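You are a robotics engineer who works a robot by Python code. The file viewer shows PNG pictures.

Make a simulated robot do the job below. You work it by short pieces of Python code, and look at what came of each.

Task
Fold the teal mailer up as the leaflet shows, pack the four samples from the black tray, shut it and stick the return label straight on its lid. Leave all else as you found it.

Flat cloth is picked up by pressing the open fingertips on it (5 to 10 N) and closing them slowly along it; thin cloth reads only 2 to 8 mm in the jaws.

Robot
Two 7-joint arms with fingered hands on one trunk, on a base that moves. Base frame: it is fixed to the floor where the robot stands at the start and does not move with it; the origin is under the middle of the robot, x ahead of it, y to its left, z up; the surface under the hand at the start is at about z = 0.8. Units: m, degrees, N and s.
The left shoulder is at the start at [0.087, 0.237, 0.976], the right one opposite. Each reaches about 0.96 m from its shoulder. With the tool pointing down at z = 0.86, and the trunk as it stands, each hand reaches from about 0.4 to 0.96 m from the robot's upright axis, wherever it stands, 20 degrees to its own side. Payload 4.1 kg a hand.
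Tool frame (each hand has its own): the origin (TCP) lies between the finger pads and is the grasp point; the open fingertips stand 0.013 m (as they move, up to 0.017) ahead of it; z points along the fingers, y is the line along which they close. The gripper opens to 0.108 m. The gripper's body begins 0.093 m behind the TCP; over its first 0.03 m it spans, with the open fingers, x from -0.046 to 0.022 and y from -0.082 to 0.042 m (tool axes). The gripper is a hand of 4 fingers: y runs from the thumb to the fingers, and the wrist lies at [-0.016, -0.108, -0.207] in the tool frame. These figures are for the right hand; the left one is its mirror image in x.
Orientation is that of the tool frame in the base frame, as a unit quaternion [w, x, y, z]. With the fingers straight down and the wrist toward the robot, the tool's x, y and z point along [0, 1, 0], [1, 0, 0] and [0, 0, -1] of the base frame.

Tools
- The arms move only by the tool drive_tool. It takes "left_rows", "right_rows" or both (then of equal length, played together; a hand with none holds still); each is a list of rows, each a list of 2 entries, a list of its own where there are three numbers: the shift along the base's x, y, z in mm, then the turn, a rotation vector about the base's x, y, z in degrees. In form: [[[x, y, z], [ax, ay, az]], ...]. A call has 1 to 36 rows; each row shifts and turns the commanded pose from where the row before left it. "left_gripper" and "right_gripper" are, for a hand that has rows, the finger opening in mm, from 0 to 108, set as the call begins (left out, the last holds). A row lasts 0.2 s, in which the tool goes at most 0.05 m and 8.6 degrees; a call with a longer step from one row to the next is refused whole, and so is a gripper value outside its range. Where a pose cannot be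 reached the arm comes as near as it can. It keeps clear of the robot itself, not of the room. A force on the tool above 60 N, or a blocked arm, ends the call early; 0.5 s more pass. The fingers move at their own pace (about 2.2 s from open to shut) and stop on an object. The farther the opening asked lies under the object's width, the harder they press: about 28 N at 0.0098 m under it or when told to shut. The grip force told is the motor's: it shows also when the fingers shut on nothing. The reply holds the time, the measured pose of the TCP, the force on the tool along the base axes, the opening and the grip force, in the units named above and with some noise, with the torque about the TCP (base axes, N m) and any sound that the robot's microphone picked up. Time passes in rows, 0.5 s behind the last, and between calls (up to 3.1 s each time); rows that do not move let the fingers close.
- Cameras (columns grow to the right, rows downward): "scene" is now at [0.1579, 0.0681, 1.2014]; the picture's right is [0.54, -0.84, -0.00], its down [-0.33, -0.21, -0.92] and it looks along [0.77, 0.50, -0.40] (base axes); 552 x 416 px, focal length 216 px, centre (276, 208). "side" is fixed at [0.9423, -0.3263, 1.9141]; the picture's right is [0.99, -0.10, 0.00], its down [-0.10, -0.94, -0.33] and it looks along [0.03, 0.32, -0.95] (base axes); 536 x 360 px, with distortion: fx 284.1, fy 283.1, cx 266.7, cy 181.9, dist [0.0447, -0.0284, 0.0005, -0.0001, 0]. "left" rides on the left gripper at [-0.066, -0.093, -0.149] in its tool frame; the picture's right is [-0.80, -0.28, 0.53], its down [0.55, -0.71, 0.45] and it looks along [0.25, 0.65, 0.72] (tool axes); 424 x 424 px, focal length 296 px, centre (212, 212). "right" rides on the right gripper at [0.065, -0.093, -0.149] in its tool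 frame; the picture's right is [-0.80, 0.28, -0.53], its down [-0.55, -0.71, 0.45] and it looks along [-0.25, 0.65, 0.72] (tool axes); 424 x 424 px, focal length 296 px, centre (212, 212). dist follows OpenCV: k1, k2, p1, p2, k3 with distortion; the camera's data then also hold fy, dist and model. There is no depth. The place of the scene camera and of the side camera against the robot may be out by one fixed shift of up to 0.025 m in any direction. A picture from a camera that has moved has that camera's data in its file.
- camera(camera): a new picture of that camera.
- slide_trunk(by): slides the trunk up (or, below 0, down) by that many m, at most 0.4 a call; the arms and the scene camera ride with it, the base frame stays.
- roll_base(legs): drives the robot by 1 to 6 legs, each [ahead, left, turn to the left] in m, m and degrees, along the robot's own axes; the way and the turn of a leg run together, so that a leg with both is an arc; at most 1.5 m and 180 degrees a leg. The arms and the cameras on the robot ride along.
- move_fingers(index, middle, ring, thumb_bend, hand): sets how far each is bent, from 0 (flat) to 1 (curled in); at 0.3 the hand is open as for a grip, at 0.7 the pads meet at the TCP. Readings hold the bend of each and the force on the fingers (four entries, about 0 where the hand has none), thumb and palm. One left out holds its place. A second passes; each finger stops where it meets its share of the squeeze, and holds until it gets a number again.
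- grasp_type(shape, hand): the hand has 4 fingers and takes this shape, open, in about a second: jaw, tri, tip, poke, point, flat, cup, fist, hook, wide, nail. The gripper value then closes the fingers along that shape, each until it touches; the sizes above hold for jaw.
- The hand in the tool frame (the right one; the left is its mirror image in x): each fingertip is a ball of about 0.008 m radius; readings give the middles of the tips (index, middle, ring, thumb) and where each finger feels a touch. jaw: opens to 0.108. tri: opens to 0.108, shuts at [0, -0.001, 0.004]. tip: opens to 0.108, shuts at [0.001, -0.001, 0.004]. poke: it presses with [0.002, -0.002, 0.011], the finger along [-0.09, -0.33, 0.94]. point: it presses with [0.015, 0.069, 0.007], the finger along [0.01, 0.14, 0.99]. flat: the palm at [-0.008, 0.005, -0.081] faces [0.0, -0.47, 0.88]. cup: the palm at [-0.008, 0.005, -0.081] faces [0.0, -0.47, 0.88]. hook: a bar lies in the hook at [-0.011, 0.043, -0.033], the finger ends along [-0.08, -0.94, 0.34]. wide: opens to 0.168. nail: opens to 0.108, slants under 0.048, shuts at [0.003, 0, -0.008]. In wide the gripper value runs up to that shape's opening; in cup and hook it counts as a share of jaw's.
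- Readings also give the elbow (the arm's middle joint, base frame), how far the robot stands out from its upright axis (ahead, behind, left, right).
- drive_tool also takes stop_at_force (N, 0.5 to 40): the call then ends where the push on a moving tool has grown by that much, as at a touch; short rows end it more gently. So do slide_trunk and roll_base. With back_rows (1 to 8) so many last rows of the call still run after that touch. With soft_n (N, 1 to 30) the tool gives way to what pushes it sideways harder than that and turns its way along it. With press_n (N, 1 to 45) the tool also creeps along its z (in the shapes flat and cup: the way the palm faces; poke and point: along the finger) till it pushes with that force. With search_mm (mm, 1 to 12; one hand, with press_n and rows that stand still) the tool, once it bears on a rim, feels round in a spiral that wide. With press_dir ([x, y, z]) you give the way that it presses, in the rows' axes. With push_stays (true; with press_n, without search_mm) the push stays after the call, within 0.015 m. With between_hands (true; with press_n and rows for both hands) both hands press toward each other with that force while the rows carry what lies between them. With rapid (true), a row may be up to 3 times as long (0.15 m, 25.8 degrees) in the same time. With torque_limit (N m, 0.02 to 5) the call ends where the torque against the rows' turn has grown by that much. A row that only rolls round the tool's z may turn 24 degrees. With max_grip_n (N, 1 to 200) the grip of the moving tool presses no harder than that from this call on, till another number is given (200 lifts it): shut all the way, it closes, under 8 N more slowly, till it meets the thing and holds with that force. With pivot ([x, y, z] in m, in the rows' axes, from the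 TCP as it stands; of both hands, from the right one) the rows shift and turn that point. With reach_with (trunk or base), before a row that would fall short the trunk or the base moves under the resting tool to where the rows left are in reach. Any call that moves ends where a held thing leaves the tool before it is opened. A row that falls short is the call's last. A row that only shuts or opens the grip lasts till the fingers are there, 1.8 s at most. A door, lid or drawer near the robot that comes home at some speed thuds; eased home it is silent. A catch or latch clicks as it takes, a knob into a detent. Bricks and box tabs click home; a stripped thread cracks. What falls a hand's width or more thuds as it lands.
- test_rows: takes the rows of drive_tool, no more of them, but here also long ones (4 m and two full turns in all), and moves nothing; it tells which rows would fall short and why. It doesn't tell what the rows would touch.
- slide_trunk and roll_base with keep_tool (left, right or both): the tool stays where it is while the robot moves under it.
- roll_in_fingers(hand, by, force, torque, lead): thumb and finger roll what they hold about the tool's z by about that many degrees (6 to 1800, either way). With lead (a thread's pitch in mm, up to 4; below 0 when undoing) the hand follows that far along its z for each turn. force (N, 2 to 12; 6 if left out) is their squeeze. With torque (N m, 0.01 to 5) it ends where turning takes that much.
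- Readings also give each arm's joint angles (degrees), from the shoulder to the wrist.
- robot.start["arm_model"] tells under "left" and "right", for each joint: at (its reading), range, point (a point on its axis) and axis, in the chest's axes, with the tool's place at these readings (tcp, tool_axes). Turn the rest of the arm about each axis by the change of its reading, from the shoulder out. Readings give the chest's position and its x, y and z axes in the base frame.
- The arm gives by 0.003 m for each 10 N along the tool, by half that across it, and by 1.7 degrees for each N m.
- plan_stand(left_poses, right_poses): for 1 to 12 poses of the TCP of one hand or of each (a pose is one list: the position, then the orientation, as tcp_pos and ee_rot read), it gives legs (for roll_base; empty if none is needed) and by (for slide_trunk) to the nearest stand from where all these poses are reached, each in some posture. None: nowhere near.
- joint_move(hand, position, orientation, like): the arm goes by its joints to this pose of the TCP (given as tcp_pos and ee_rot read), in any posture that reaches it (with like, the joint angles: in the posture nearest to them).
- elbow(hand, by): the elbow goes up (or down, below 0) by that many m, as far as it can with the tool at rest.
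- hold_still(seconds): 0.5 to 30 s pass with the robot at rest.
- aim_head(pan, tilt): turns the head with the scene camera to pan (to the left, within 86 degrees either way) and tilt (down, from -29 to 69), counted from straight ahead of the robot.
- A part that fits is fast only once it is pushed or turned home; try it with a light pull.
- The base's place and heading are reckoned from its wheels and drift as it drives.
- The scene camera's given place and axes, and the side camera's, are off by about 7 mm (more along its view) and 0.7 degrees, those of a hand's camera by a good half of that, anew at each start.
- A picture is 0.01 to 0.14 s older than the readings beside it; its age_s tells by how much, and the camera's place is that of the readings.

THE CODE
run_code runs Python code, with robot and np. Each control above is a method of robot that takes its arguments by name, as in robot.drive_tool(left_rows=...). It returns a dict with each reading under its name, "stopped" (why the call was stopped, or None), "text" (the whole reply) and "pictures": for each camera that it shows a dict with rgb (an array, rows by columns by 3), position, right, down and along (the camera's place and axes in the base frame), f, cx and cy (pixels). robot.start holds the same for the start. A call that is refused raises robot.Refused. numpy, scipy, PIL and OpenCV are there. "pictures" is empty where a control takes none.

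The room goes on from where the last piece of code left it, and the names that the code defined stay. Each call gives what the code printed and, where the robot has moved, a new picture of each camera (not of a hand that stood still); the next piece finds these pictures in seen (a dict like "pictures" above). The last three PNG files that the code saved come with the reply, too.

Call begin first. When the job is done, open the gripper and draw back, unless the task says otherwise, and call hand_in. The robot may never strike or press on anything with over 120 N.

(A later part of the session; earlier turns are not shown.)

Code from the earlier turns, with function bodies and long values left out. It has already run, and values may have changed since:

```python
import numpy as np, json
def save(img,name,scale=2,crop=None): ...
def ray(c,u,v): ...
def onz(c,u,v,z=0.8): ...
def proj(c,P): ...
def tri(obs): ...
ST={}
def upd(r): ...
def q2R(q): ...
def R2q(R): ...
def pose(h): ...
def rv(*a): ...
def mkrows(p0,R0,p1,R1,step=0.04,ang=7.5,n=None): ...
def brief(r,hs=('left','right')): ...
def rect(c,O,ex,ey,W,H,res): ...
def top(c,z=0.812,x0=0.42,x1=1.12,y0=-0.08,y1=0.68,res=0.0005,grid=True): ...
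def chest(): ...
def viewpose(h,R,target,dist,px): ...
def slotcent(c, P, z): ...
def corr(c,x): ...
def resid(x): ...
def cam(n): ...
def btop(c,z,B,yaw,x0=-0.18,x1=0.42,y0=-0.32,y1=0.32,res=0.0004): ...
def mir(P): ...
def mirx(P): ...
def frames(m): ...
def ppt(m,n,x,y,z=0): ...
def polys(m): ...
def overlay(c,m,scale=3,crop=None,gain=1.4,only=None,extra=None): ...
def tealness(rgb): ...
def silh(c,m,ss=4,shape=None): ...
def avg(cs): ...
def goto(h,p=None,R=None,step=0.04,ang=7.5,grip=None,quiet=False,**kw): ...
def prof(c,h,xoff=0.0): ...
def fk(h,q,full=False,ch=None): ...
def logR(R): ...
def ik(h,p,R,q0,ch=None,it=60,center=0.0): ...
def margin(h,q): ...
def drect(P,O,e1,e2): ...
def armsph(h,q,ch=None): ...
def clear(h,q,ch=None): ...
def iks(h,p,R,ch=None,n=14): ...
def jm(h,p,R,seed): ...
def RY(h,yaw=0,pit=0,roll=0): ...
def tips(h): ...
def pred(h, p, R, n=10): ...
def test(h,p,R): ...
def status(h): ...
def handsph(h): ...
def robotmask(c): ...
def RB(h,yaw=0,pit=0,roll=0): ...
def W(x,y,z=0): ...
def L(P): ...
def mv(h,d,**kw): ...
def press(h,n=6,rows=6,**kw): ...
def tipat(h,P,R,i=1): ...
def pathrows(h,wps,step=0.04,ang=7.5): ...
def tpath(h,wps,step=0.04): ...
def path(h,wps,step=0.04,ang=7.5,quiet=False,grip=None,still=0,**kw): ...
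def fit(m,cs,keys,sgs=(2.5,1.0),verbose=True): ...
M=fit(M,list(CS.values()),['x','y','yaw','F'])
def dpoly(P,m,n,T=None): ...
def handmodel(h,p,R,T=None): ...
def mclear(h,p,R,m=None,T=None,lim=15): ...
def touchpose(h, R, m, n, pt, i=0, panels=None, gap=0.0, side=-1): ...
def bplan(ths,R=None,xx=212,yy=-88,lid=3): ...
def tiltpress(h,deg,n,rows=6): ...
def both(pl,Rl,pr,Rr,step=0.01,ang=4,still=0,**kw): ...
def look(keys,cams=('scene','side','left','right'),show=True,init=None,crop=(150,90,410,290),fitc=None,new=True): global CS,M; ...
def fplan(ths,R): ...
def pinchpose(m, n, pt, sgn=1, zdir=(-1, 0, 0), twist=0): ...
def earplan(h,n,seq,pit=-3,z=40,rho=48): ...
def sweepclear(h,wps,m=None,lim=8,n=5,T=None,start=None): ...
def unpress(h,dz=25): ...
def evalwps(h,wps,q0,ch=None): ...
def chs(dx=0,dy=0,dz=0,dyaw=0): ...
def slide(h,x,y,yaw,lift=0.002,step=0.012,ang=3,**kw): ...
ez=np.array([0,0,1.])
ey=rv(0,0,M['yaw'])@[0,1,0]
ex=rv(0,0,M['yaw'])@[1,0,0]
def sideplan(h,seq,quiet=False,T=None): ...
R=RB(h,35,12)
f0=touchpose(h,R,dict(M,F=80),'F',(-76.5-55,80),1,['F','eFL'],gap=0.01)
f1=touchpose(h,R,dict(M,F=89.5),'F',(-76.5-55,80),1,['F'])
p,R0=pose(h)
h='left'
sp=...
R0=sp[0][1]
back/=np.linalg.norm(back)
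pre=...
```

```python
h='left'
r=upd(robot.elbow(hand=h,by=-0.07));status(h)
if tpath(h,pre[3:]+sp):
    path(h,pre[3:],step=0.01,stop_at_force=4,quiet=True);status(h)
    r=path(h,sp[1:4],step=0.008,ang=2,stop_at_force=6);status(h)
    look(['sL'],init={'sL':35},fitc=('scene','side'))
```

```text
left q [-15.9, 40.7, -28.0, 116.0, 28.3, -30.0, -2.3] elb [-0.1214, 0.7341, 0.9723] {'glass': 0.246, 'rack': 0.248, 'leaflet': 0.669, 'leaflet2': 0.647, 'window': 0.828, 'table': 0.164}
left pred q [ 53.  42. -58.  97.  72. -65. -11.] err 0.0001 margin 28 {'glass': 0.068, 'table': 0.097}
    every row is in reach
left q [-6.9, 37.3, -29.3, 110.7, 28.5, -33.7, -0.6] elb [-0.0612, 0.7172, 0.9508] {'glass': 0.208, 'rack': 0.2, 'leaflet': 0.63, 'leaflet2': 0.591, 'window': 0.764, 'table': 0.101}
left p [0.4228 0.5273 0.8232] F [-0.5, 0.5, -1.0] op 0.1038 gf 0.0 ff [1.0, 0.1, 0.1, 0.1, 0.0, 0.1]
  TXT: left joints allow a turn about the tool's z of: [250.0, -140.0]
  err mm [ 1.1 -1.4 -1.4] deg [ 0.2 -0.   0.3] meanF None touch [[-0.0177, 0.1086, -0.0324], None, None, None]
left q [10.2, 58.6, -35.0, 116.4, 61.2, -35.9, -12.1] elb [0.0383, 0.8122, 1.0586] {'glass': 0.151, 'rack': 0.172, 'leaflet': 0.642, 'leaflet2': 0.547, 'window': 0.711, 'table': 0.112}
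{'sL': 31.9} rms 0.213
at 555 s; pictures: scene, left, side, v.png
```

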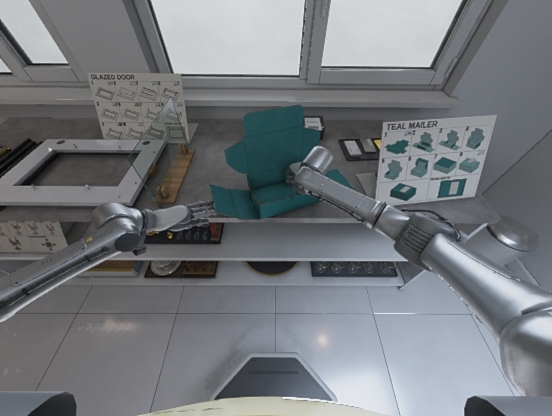

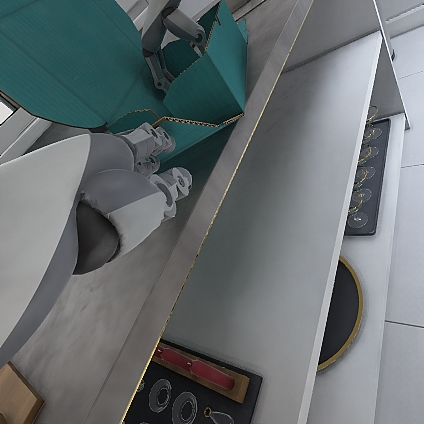

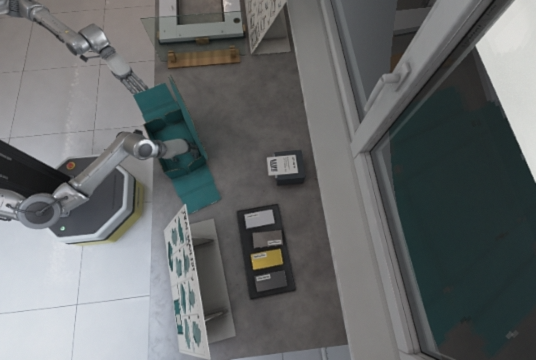

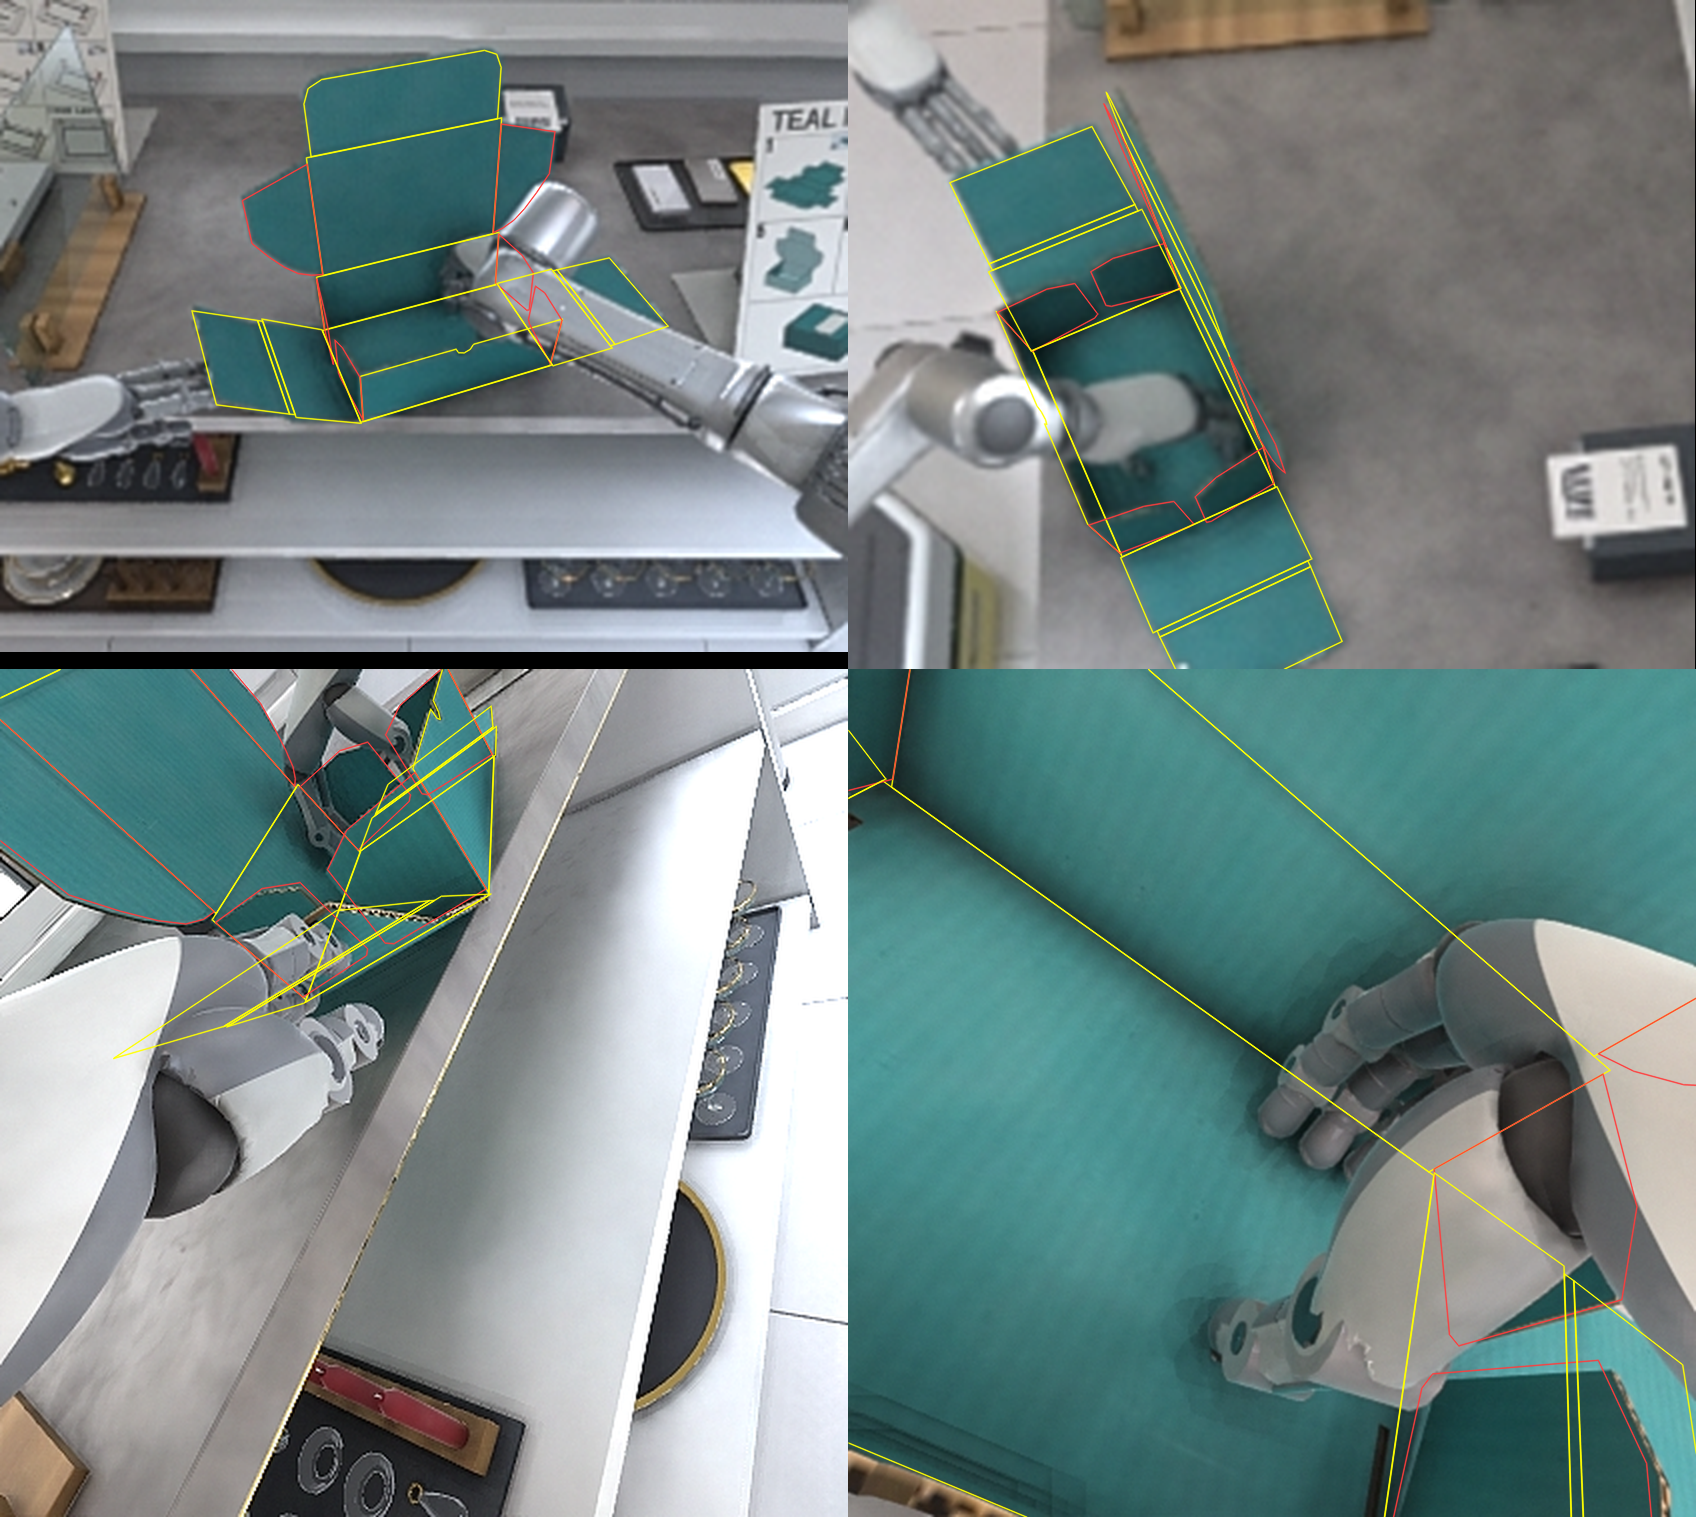

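```python
h='left'
r=path(h,sp[4:8],step=0.008,ang=2,stop_at_force=6,still=2);status(h)
look(['sL','iL'],init={'sL':85,'tL':4,'iL':6,'eBL':88,'eFL':88},fitc=('scene','side','left'))
```

```text
left p [0.5079 0.4388 0.9078] F [-0.9, 1.3, 0.5] op 0.1038 gf 0.0 ff [0.0, 0.7, 0.1, 0.1, 0.1, 0.0]
  TXT: left joints allow a turn about the tool's z of: [170.0, -140.0]
  err mm [-0.2  1.7  0.8] deg [-0.4 -0.  -0.1] meanF [-0.13, 0.64, 0.62] touch [None, [0.0069, 0.1202, -0.0169], None, None]
left q [35.7, 53.1, -40.9, 106.6, 84.0, -50.1, -27.7] elb [0.1755, 0.7696, 1.0921] {'glass': 0.084, 'rack': 0.228, 'leaflet': 0.537, 'leaflet2': 0.527, 'window': 0.623, 'table': 0.173}
{'sL': 79.0, 'iL': 23.1} rms 0.247
at 562 s; pictures: scene, left, side, v.png
```

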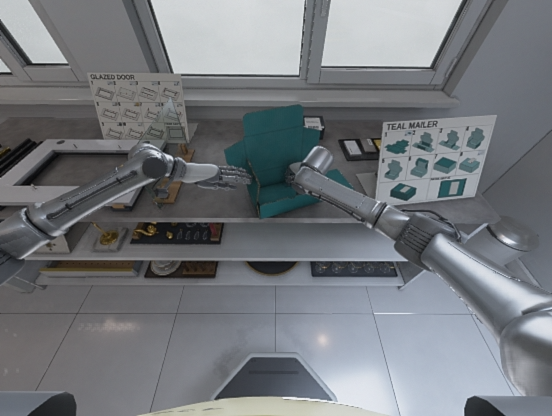

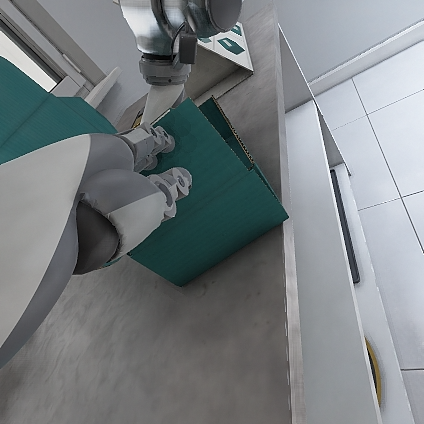

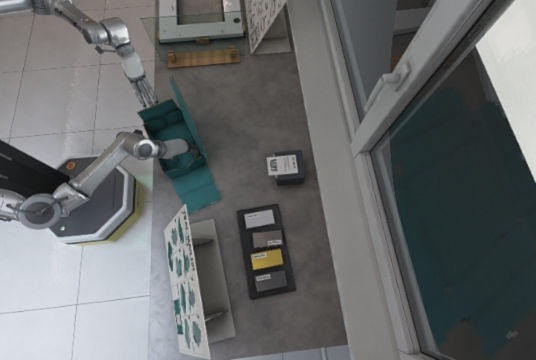

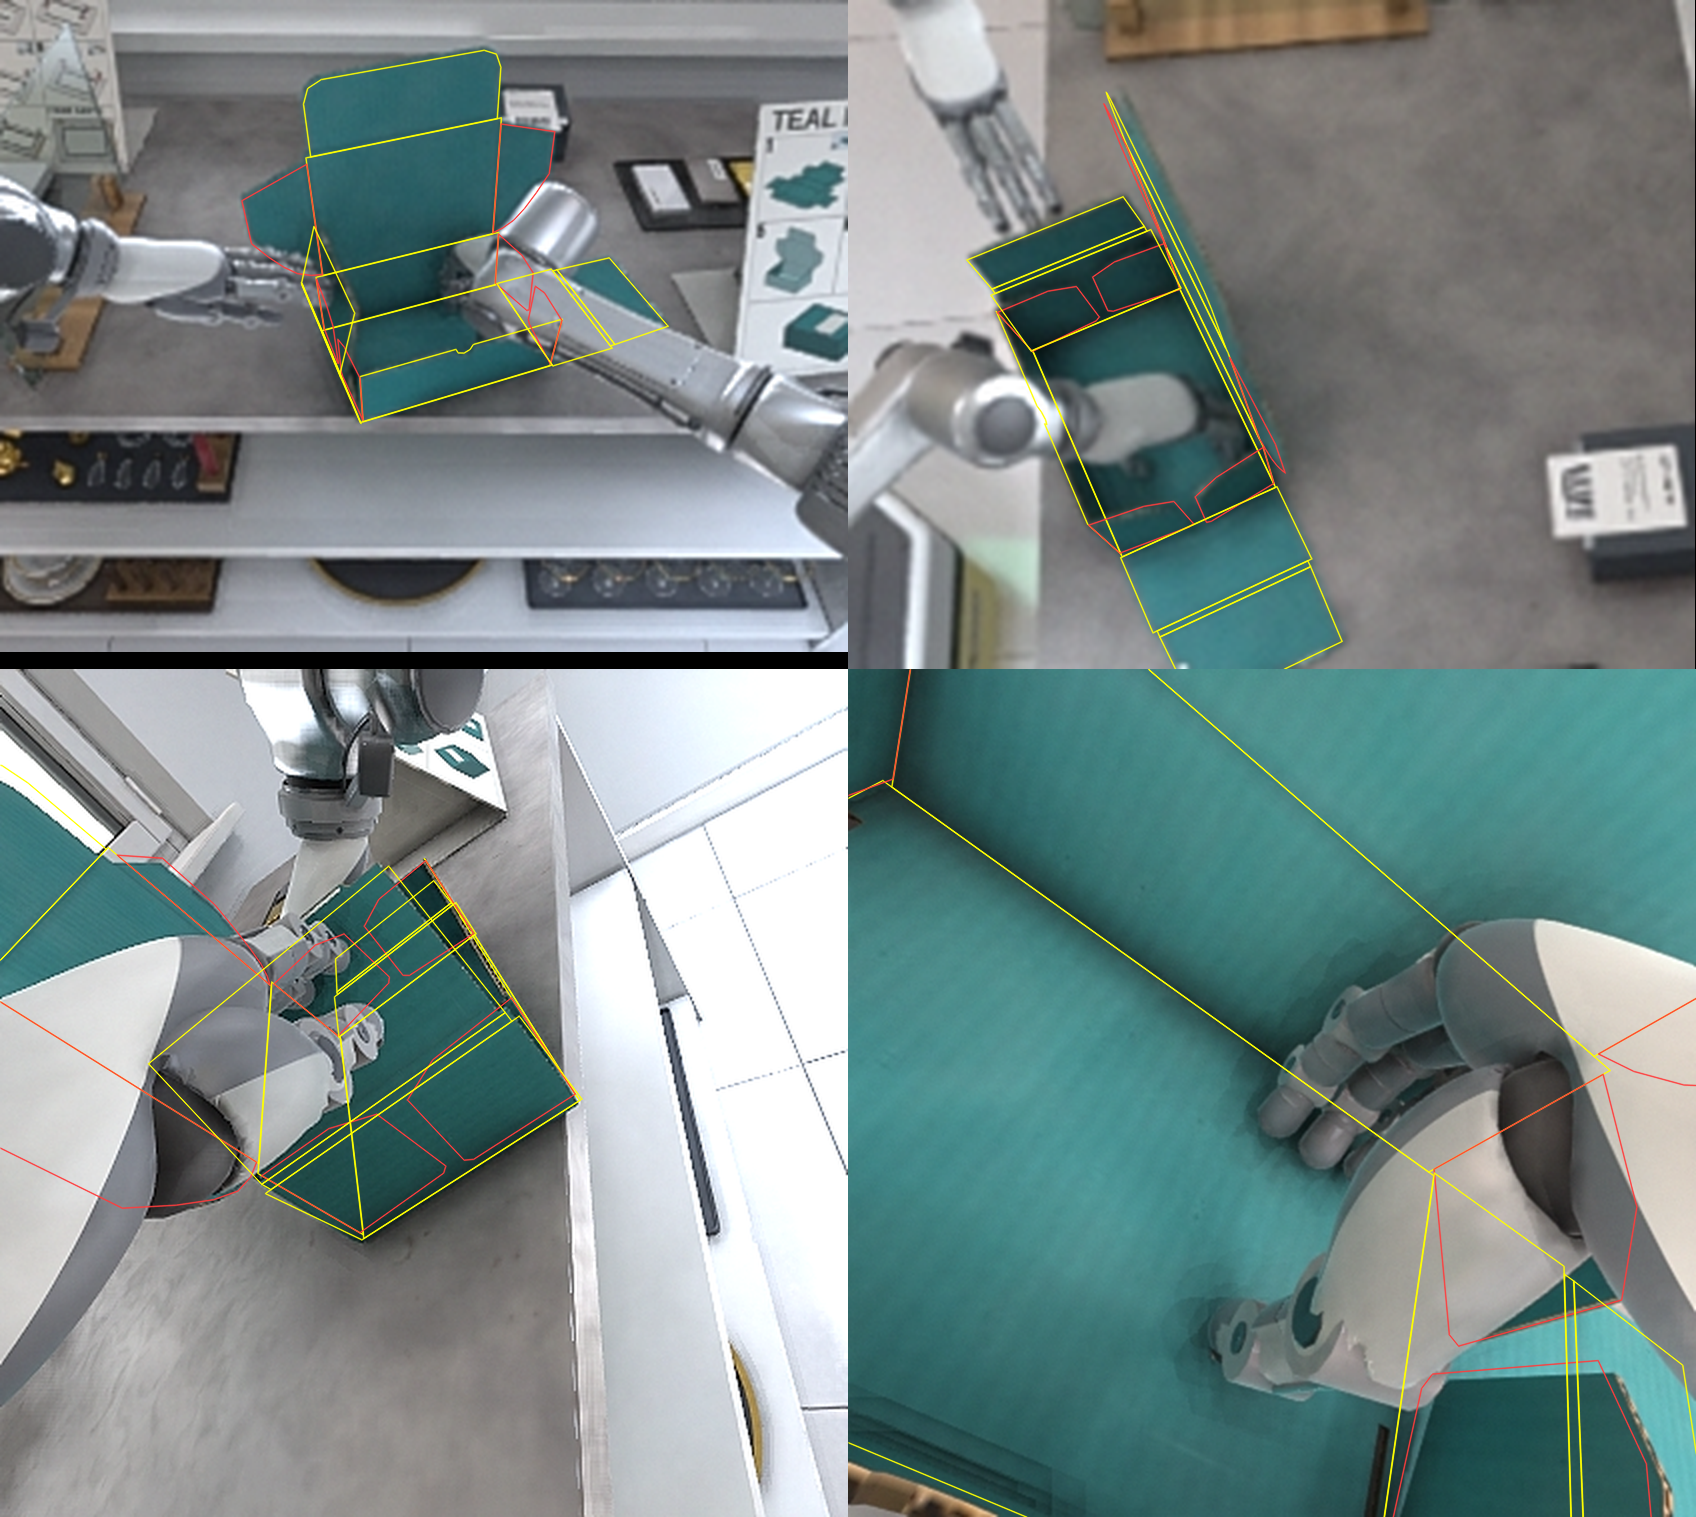

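```python
h='left'
r=path(h,sp[8:11],step=0.006,ang=2,stop_at_force=6,still=2);status(h)
look(['sL','iL'],init={'sL':86,'tL':42,'iL':44,'eBL':88,'eFL':88},fitc=('scene','side','left'))
```

```text
left p [0.5276 0.3855 0.8932] F [0.6, -1.3, 3.0] op 0.1038 gf 0.1 ff [0.0, 1.6, 0.0, 0.0, 0.0, 0.0]
  TXT: left joints allow a turn about the tool's z of: [160.0, -140.0]
  err mm [-0.7  0.1  1.4] deg [ 0.2 -0.2  0. ] meanF [0.17, 0.98, 1.5] touch [None, [0.0114, 0.1169, -0.0141], None, None]
left q [45.7, 44.3, -50.1, 101.4, 71.7, -59.3, -14.9] elb [0.2357, 0.7109, 1.0983] {'glass': 0.134, 'rack': 0.266, 'leaflet': 0.458, 'leaflet2': 0.536, 'window': 0.595, 'table': 0.158}
{'sL': 88.5, 'iL': 44.0} rms 0.26
at 566 s; pictures: scene, left, side, v.png
```

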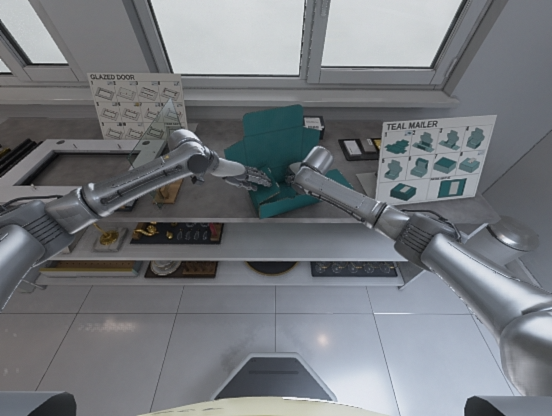

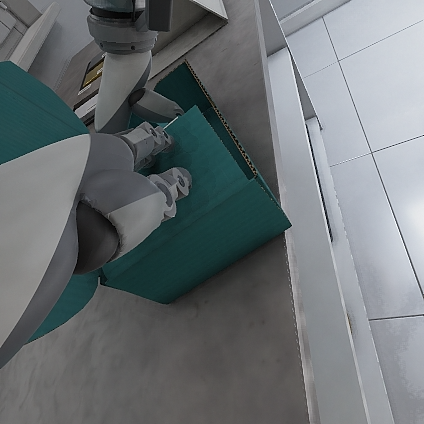

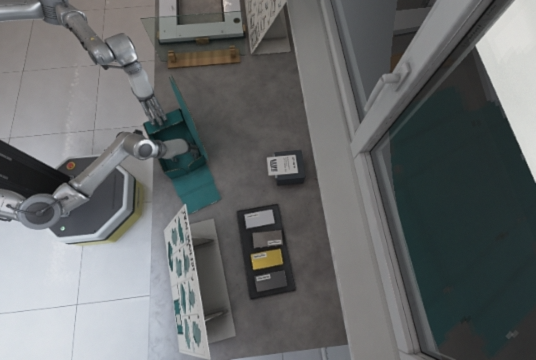

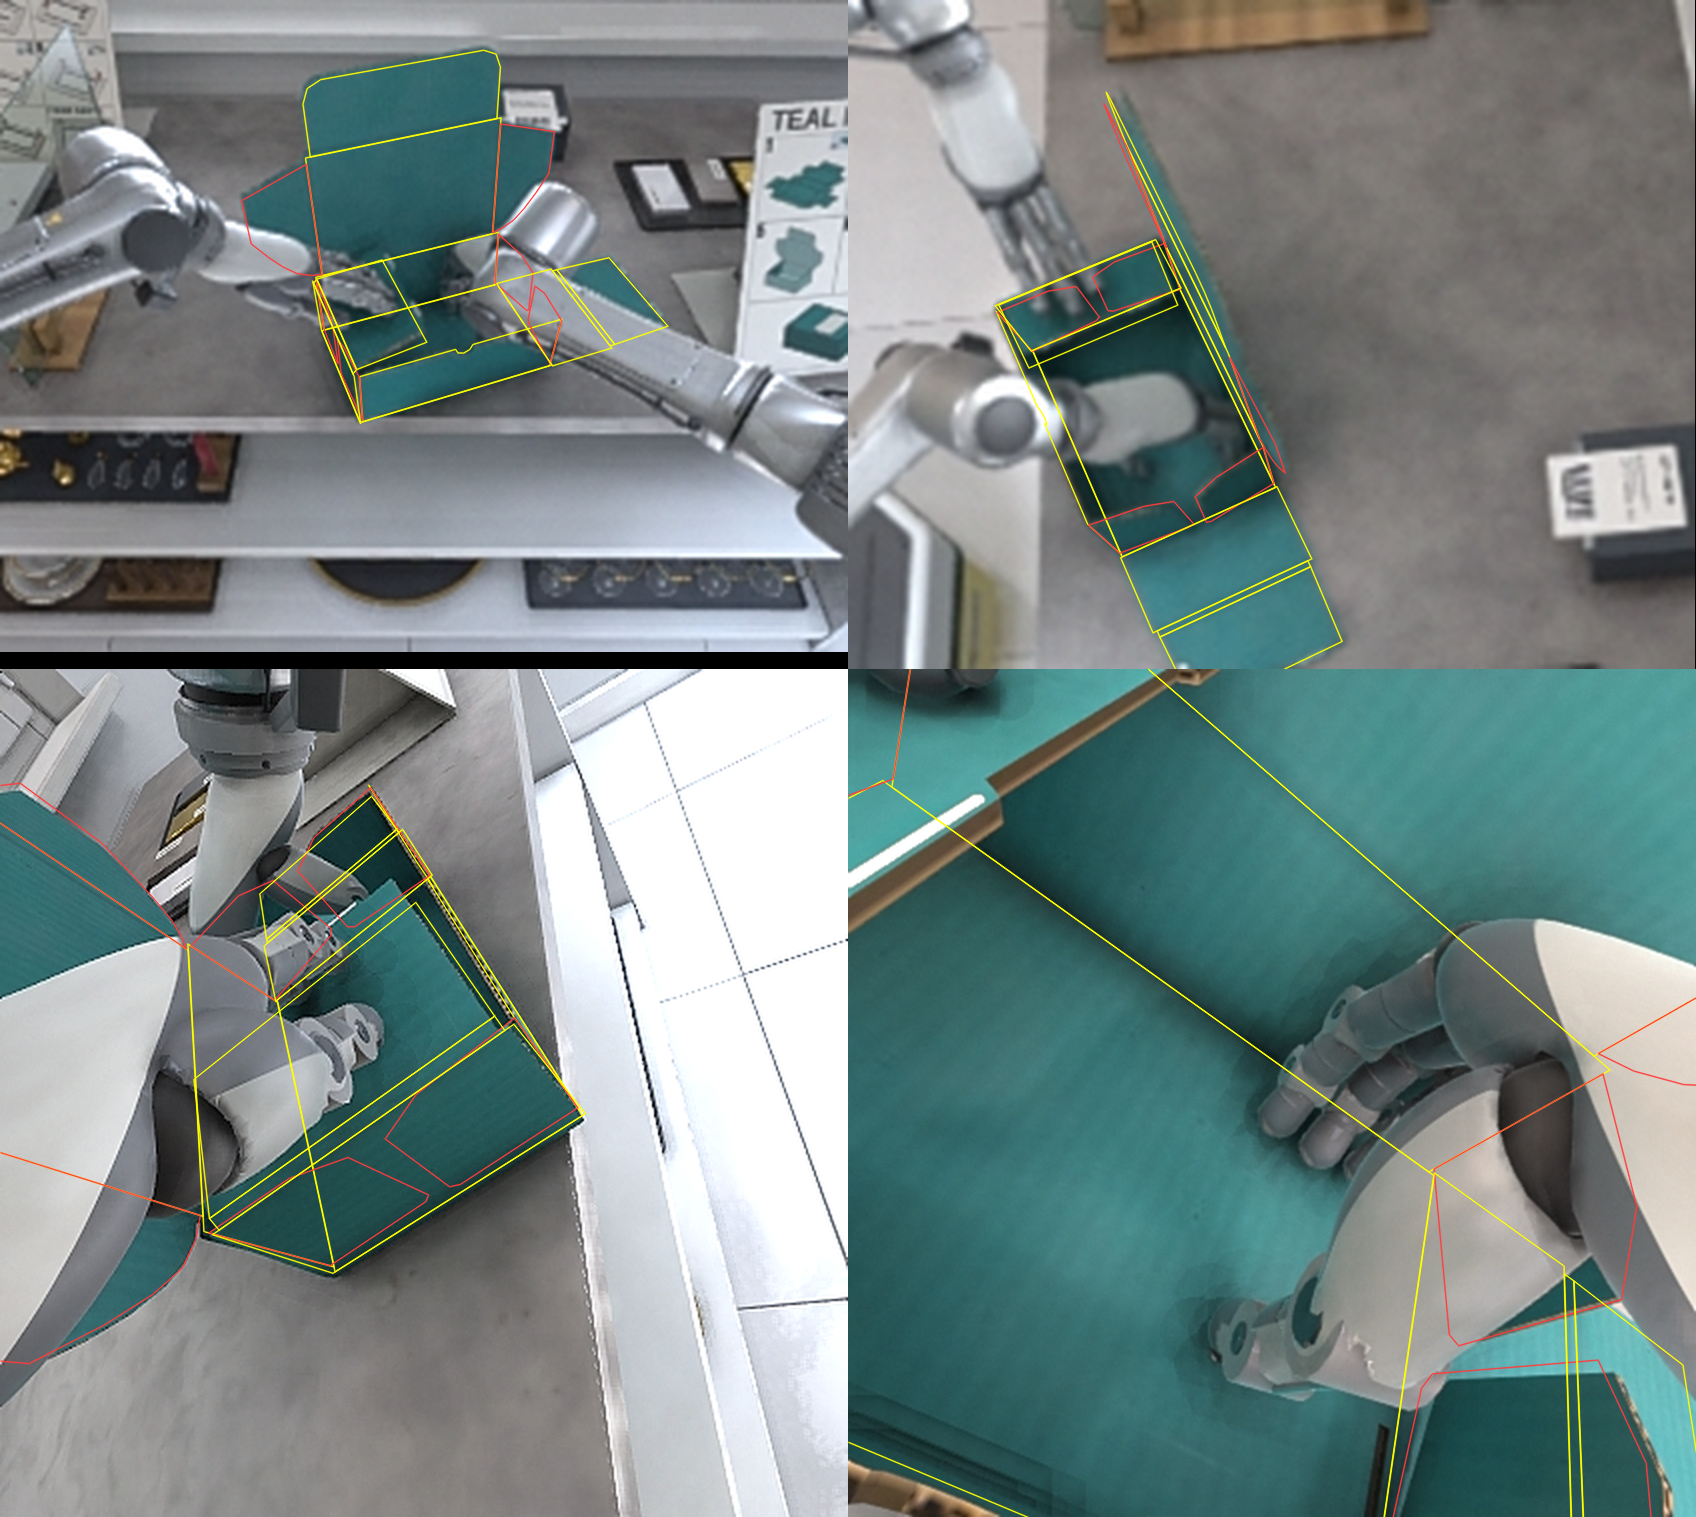

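```python
h='left'
r=path(h,sp[11:12],step=0.006,ang=2,stop_at_force=6,still=1)
back=[sp[10],sp[9],sp[8],sp[7],sp[6],sp[5],(sp[5][0]+ey*0.03-ex*0.03+ez*0.0,RB(h,75,-12))]
tpath(h,back)
path(h,back,step=0.015,ang=4,quiet=True);status(h)
look(['sL','iL'],init={'sL':60,'tL':18,'iL':18,'eBL':85,'eFL':85},fitc=('scene','side','left'))
```

```text
left p [0.5287 0.3822 0.892 ] F [1.3, -0.1, 0.7] op 0.1038 gf 0.1 ff [0.0, 1.7, 0.0, 0.1, 0.1, 0.0]
  TXT: left joints allow a turn about the tool's z of: [160.0, -110.0]
  err mm [-0.8 -0.3  0.5] deg [-0.3 -0.1 -0.2] meanF None touch [None, [0.0125, 0.1161, -0.0152], None, None]
left pred q [ 19.  64. -37. 120.  67. -40.  -8.] err 0.0001 margin 24 {'glass': 0.068}
    every row is in reach
left q [18.2, 62.0, -35.3, 120.2, 66.5, -42.0, -8.7] elb [0.0749, 0.8199, 1.0917] {'glass': 0.135, 'rack': 0.209, 'leaflet': 0.621, 'leaflet2': 0.551, 'window': 0.69, 'table': 0.162}
{'sL': 65.5, 'iL': 31.1} rms 0.227
at 572 s; pictures: scene, left, side, v.png
```

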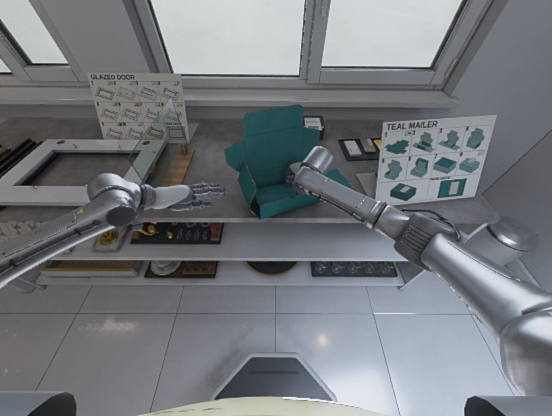

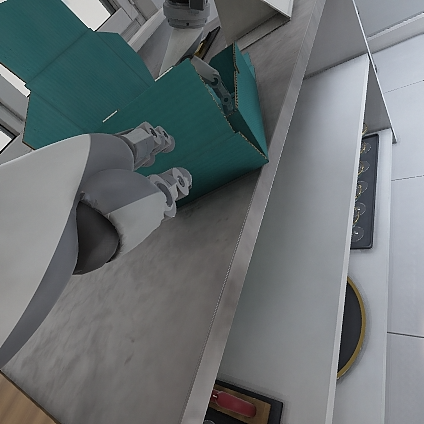

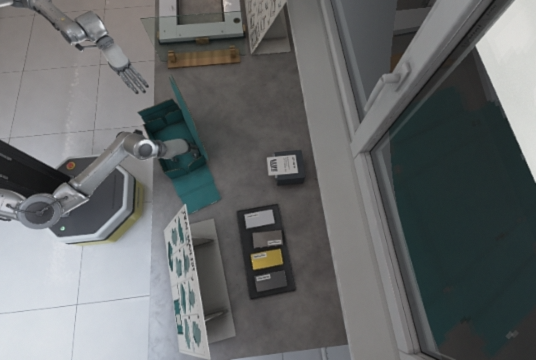

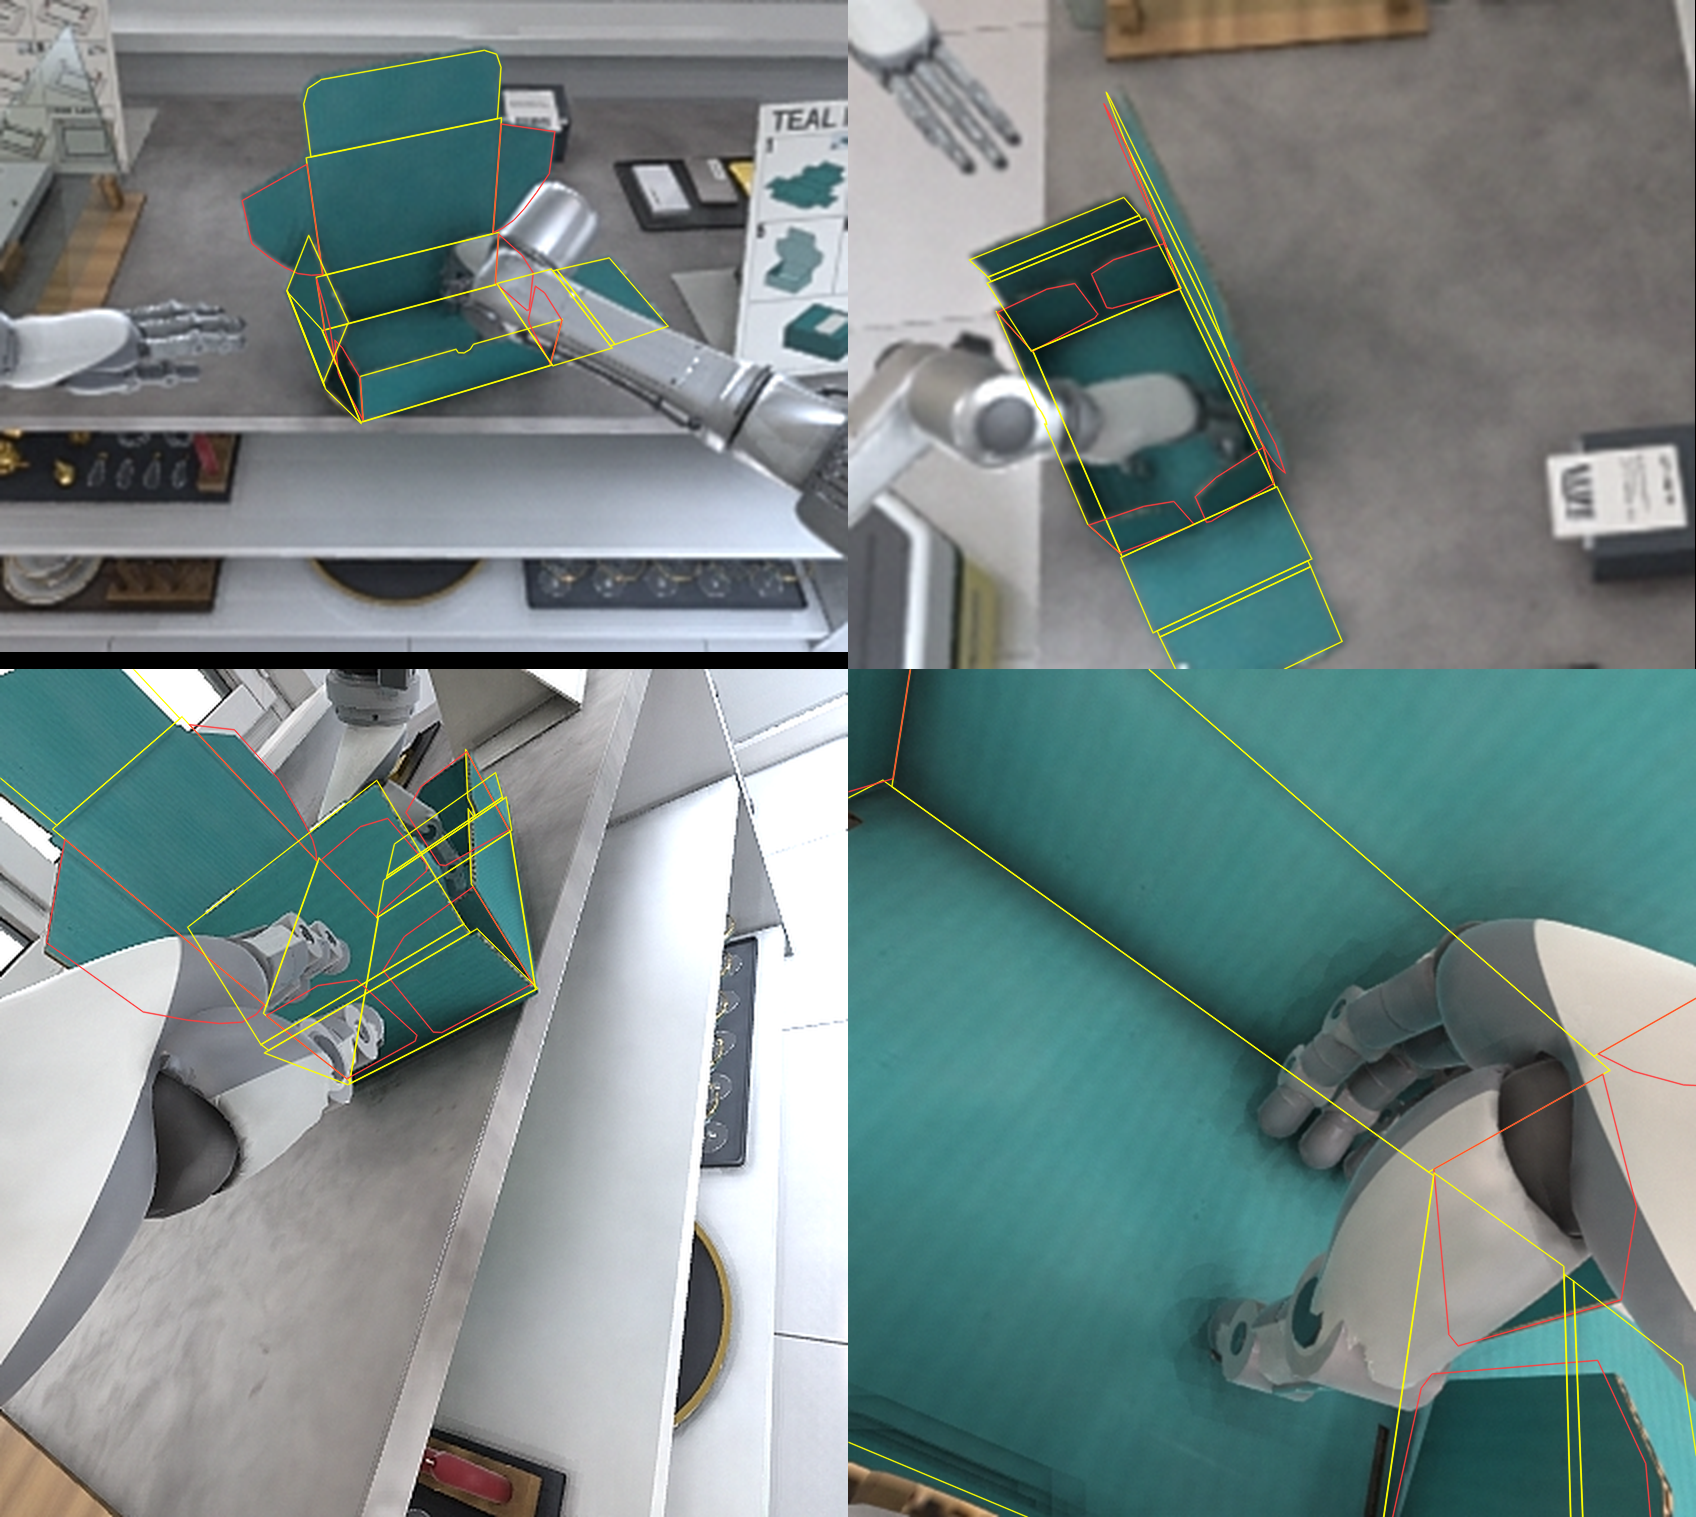

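```python
def jawT(h,op):
    u=op/2000;sg=1 if h=='right' else -1
    return np.array([[0.0093,u+0.0073,0.0042],[-0.0103,u+0.0076,0.0045],[-0.028,u+0.008,0],[0.001-0.008*op/108,-(u+0.0082),0.003]])*[sg,1,1]
def rollplan(h,seq,x=-8,quiet=False):
    S='L' if h=='left' else 'R';sy=1 if h=='left' else -1;out=[]
    for a,b,rho,spec in seq:
        m=dict(M,**{'s'+S:a,'t'+S:b/2,'i'+S:b/2,'eB'+S:90,'eF'+S:90})
        f=L(ppt(m,'i'+S,x,sy*(208.5+rho),-9.5))
        if spec[0]=='free': pit,op=spec[1:]
        else:
            t=np.array([x,sy*spec[1],spec[2]]);d=f-t;pit=-np.degrees(np.arctan2(d[2],-sy*d[1]));op=max(0,np.hypot(d[1],d[2])-15.8)
        R=RB(h,90,pit);T=jawT(h,op);p=W(*f)-R@((T[0]+T[1])/2);out.append((p,R,op))
        if not quiet:print(a,b,'f',f.round(),'th',L(p+R@T[3]).round(),'pit',round(pit),'op',round(op),mclear(h,p,R,m,T,lim=6))
    return out
h='left'
rp=rollplan(h,[(60,45,56,('free',-36,84)),(70,52,56,('free',-38,84)),(80,60,56,('free',-40,84)),(88,72,56,('free',-41,84)),(89,88,56,('th',132.5,42)),(89,105,56,('th',132.5,41)),(89.5,120,55,('th',132,40)),(89.5,135,53,('th',131.5,39)),(90,150,51,('th',131,38)),(90,165,49,('th',130.5,37)),(90,180,47,('th',130,36))])
for w in rp:print(evalwps(h,[w[:2]],ST['left_joint angles']))
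tpath(h,[w[:2] for w in rp])
```

```text
60 45 f [ -8. 157. 135.] th [ -3. 238.  78.] pit -36 op 84 {'iL': ('Mt', 0)}
70 52 f [ -8. 126. 137.] th [ -3. 205.  77.] pit -38 op 84 {'iL': ('Mt', 0)}
80 60 f [ -8.  96. 131.] th [ -3. 173.  68.] pit -40 op 84 {'iL': ('Mt', 0)}
88 72 f [ -8.  70. 117.] th [ -3. 146.  52.] pit -41 op 84 {'iL': ('Mt', 0)}
89 88 f [ -8.  62. 100.] th [ -4. 133.  43.] pit -40 op 76 {'sL': ('Tt', 3), 'iL': ('Mt', 0)}
89 105 f [-8. 60. 83.] th [ -4. 133.  42.] pit -30 op 68 {'sL': ('Tt', 2), 'iL': ('Mt', 0)}
89.5 120 f [-8. 63. 68.] th [ -5. 132.  41.] pit -22 op 59 {'eFL': ('Tt', 5), 'sL': ('Tt', 2), 'iL': ('It', 0)}
89.5 135 f [-8. 71. 55.] th [ -6. 132.  40.] pit -15 op 47 {'eFL': ('Tt', 5), 'sL': ('Tt', 1), 'iL': ('It', 0)}
90 150 f [-8. 80. 46.] th [ -7. 131.  39.] pit -9 op 35 {'eFL': ('Tt', 4), 'sL': ('Tt', 1), 'iL': ('It', 0)}
90 165 f [-8. 92. 39.] th [ -8. 130.  38.] pit -3 op 23 {'eFL': ('Tt', 3), 'sL': ('Tt', 0), 'iL': ('It', 0)}
90 180 f [ -8. 104.  36.] th [ -9. 130.  37.] pit -1 op 10 {'eFL': ('Tt', 3), 'eBL': ('Rt', 4), 'sL': ('Tt', 0), 'iL': ('It', 0)}
(array([ 27.,  43., -26.,  96., 105., -46., -56.]), np.float64(0.0), 48, {'glass': 0.053})
(array([ 28.,  40., -27.,  94., 104., -45., -57.]), np.float64(0.0), 50, {'glass': 0.067})
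(array([ 30.,  35., -27.,  91., 103., -44., -59.]), np.float64(0.0), 53, {'glass': 0.086, 'table': 0.138})
(array([ 31.,  31., -28.,  87., 103., -43., -62.]), np.float64(0.0), 54, {'glass': 0.104, 'rack': 0.145, 'table': 0.118})
(array([ 32.,  30., -30.,  85., 102., -43., -62.]), np.float64(0.0), 53, {'glass': 0.114, 'rack': 0.144, 'table': 0.11})
(array([ 37.,  34., -40.,  87.,  93., -39., -48.]), np.float64(0.0), 57, {'glass': 0.122, 'table': 0.122})
(array([ 40.,  35., -45.,  88.,  84., -41., -37.]), np.float64(0.0), 56, {'glass': 0.13, 'table': 0.118})
(array([ 43.,  35., -48.,  88.,  78., -45., -30.]), np.float64(0.0), 56, {'glass': 0.137, 'table': 0.113})
(array([ 45.,  34., -50.,  87.,  74., -49., -25.]), np.float64(0.0), 57, {'glass': 0.143, 'table': 0.108})
(array([ 47.,  34., -52.,  87.,  71., -53., -22.]), np.float64(0.0), 57, {'glass': 0.147, 'table': 0.104})
(array([ 48.,  34., -54.,  86.,  70., -55., -20.]), np.float64(0.0), 57, {'glass': 0.148, 'table': 0.102})
left pred q [ 53.  37. -62.  87.  75. -48. -18.] err 0.0002 margin 29 {'glass': 0.053, 'rack': 0.144, 'table': 0.102}
    every row is in reach
at 572 s; pictures: scene, side
```

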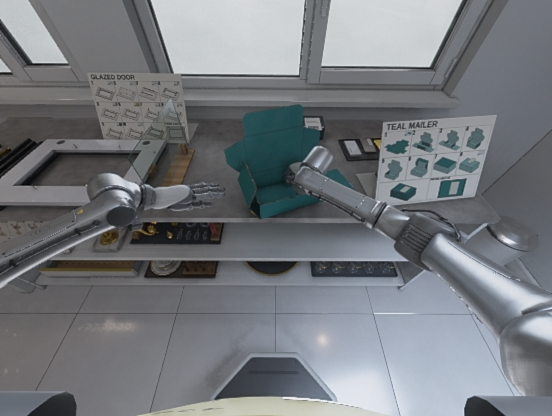

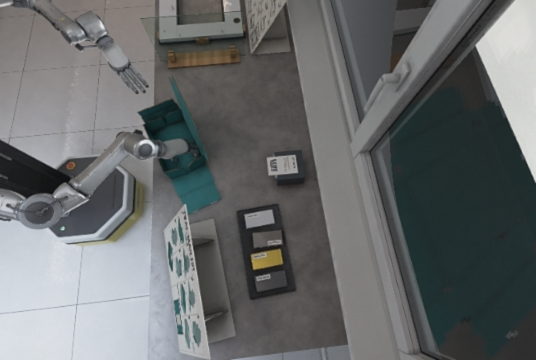

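```python
h='left'
r=upd(robot.grasp_type(shape='jaw',hand=h))
wps=[(rp[0][0]+ey*0.015-ex*0.01,rp[0][1])]
sweepclear(h,wps,T=jawT(h,84))
path(h,wps,step=0.015,ang=4,grip=84,still=2,max_grip_n=10,quiet=True);status(h)
r=path(h,[w[:2] for w in rp[:4]],step=0.007,ang=2,stop_at_force=6)
def jstep(h,w,n=3,**kw):
    rows=mkrows(*pose(h),w[0],w[1],n=n)
    r=upd(robot.drive_tool(**{h+'_rows':rows,h+'_gripper':float(w[2])},**kw))
    t=tips(h);print('op',round(w[2]),'->',r[h+'_opening'],'f',L((t[0]+t[1])/2).round(),'th',L(t[3]).round(),'F',r[h+'_contact_force'],'ff',r[h+'_finger forces'],'gf',r[h+'_gripper_force'],r['stopped'] or '',[l for l in r['text'].split('\n') if 'sound' in l or 'click' in l or 'heard' in l])
    return r
if not r['stopped']:
    for w in rp[4:6]:r=jstep(h,w)
look(None,init={'sL':89,'tL':52.5,'iL':52.5,'eBL':90,'eFL':90})
```

```text
sweep [{}]
left q [25.4, 47.4, -28.1, 100.0, 107.4, -42.3, -56.3] elb [0.1351, 0.7552, 1.0395] {'glass': 0.062, 'rack': 0.177, 'leaflet': 0.555, 'leaflet2': 0.512, 'window': 0.629, 'table': 0.162}
left p [0.565  0.3291 0.885 ] F [1.1, 0.5, 1.7] op 0.0861 gf 0.1 ff [0.0, 0.9, 0.0, 0.0, 0.0, 0.0]
  TXT: left joints allow a turn about the tool's z of: [150.0, -10.0]
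  err mm [ 1.7 -0.2 -2.6] deg [ 0.2  0.4 -0.1] meanF None touch [None, [0.0106, 0.0501, 0.0128], None, None]
op 76 -> 0.0737 f [ -9.  63. 102.] th [ -3. 132.  45.] F [-0.4, 0.4, 1.1] ff [0.3, 0.6, 0.0, 0.1, 0.1, 0.1] gf 0.0  []
op 68 -> 0.0638 f [-9. 61. 83.] th [ -5. 131.  45.] F [0.0, 2.1, 2.4] ff [1.1, 0.6, 0.1, 0.0, 3.9, 0.0] gf 2.3  []
at 583 s; pictures: scene, left, side, v.png
```

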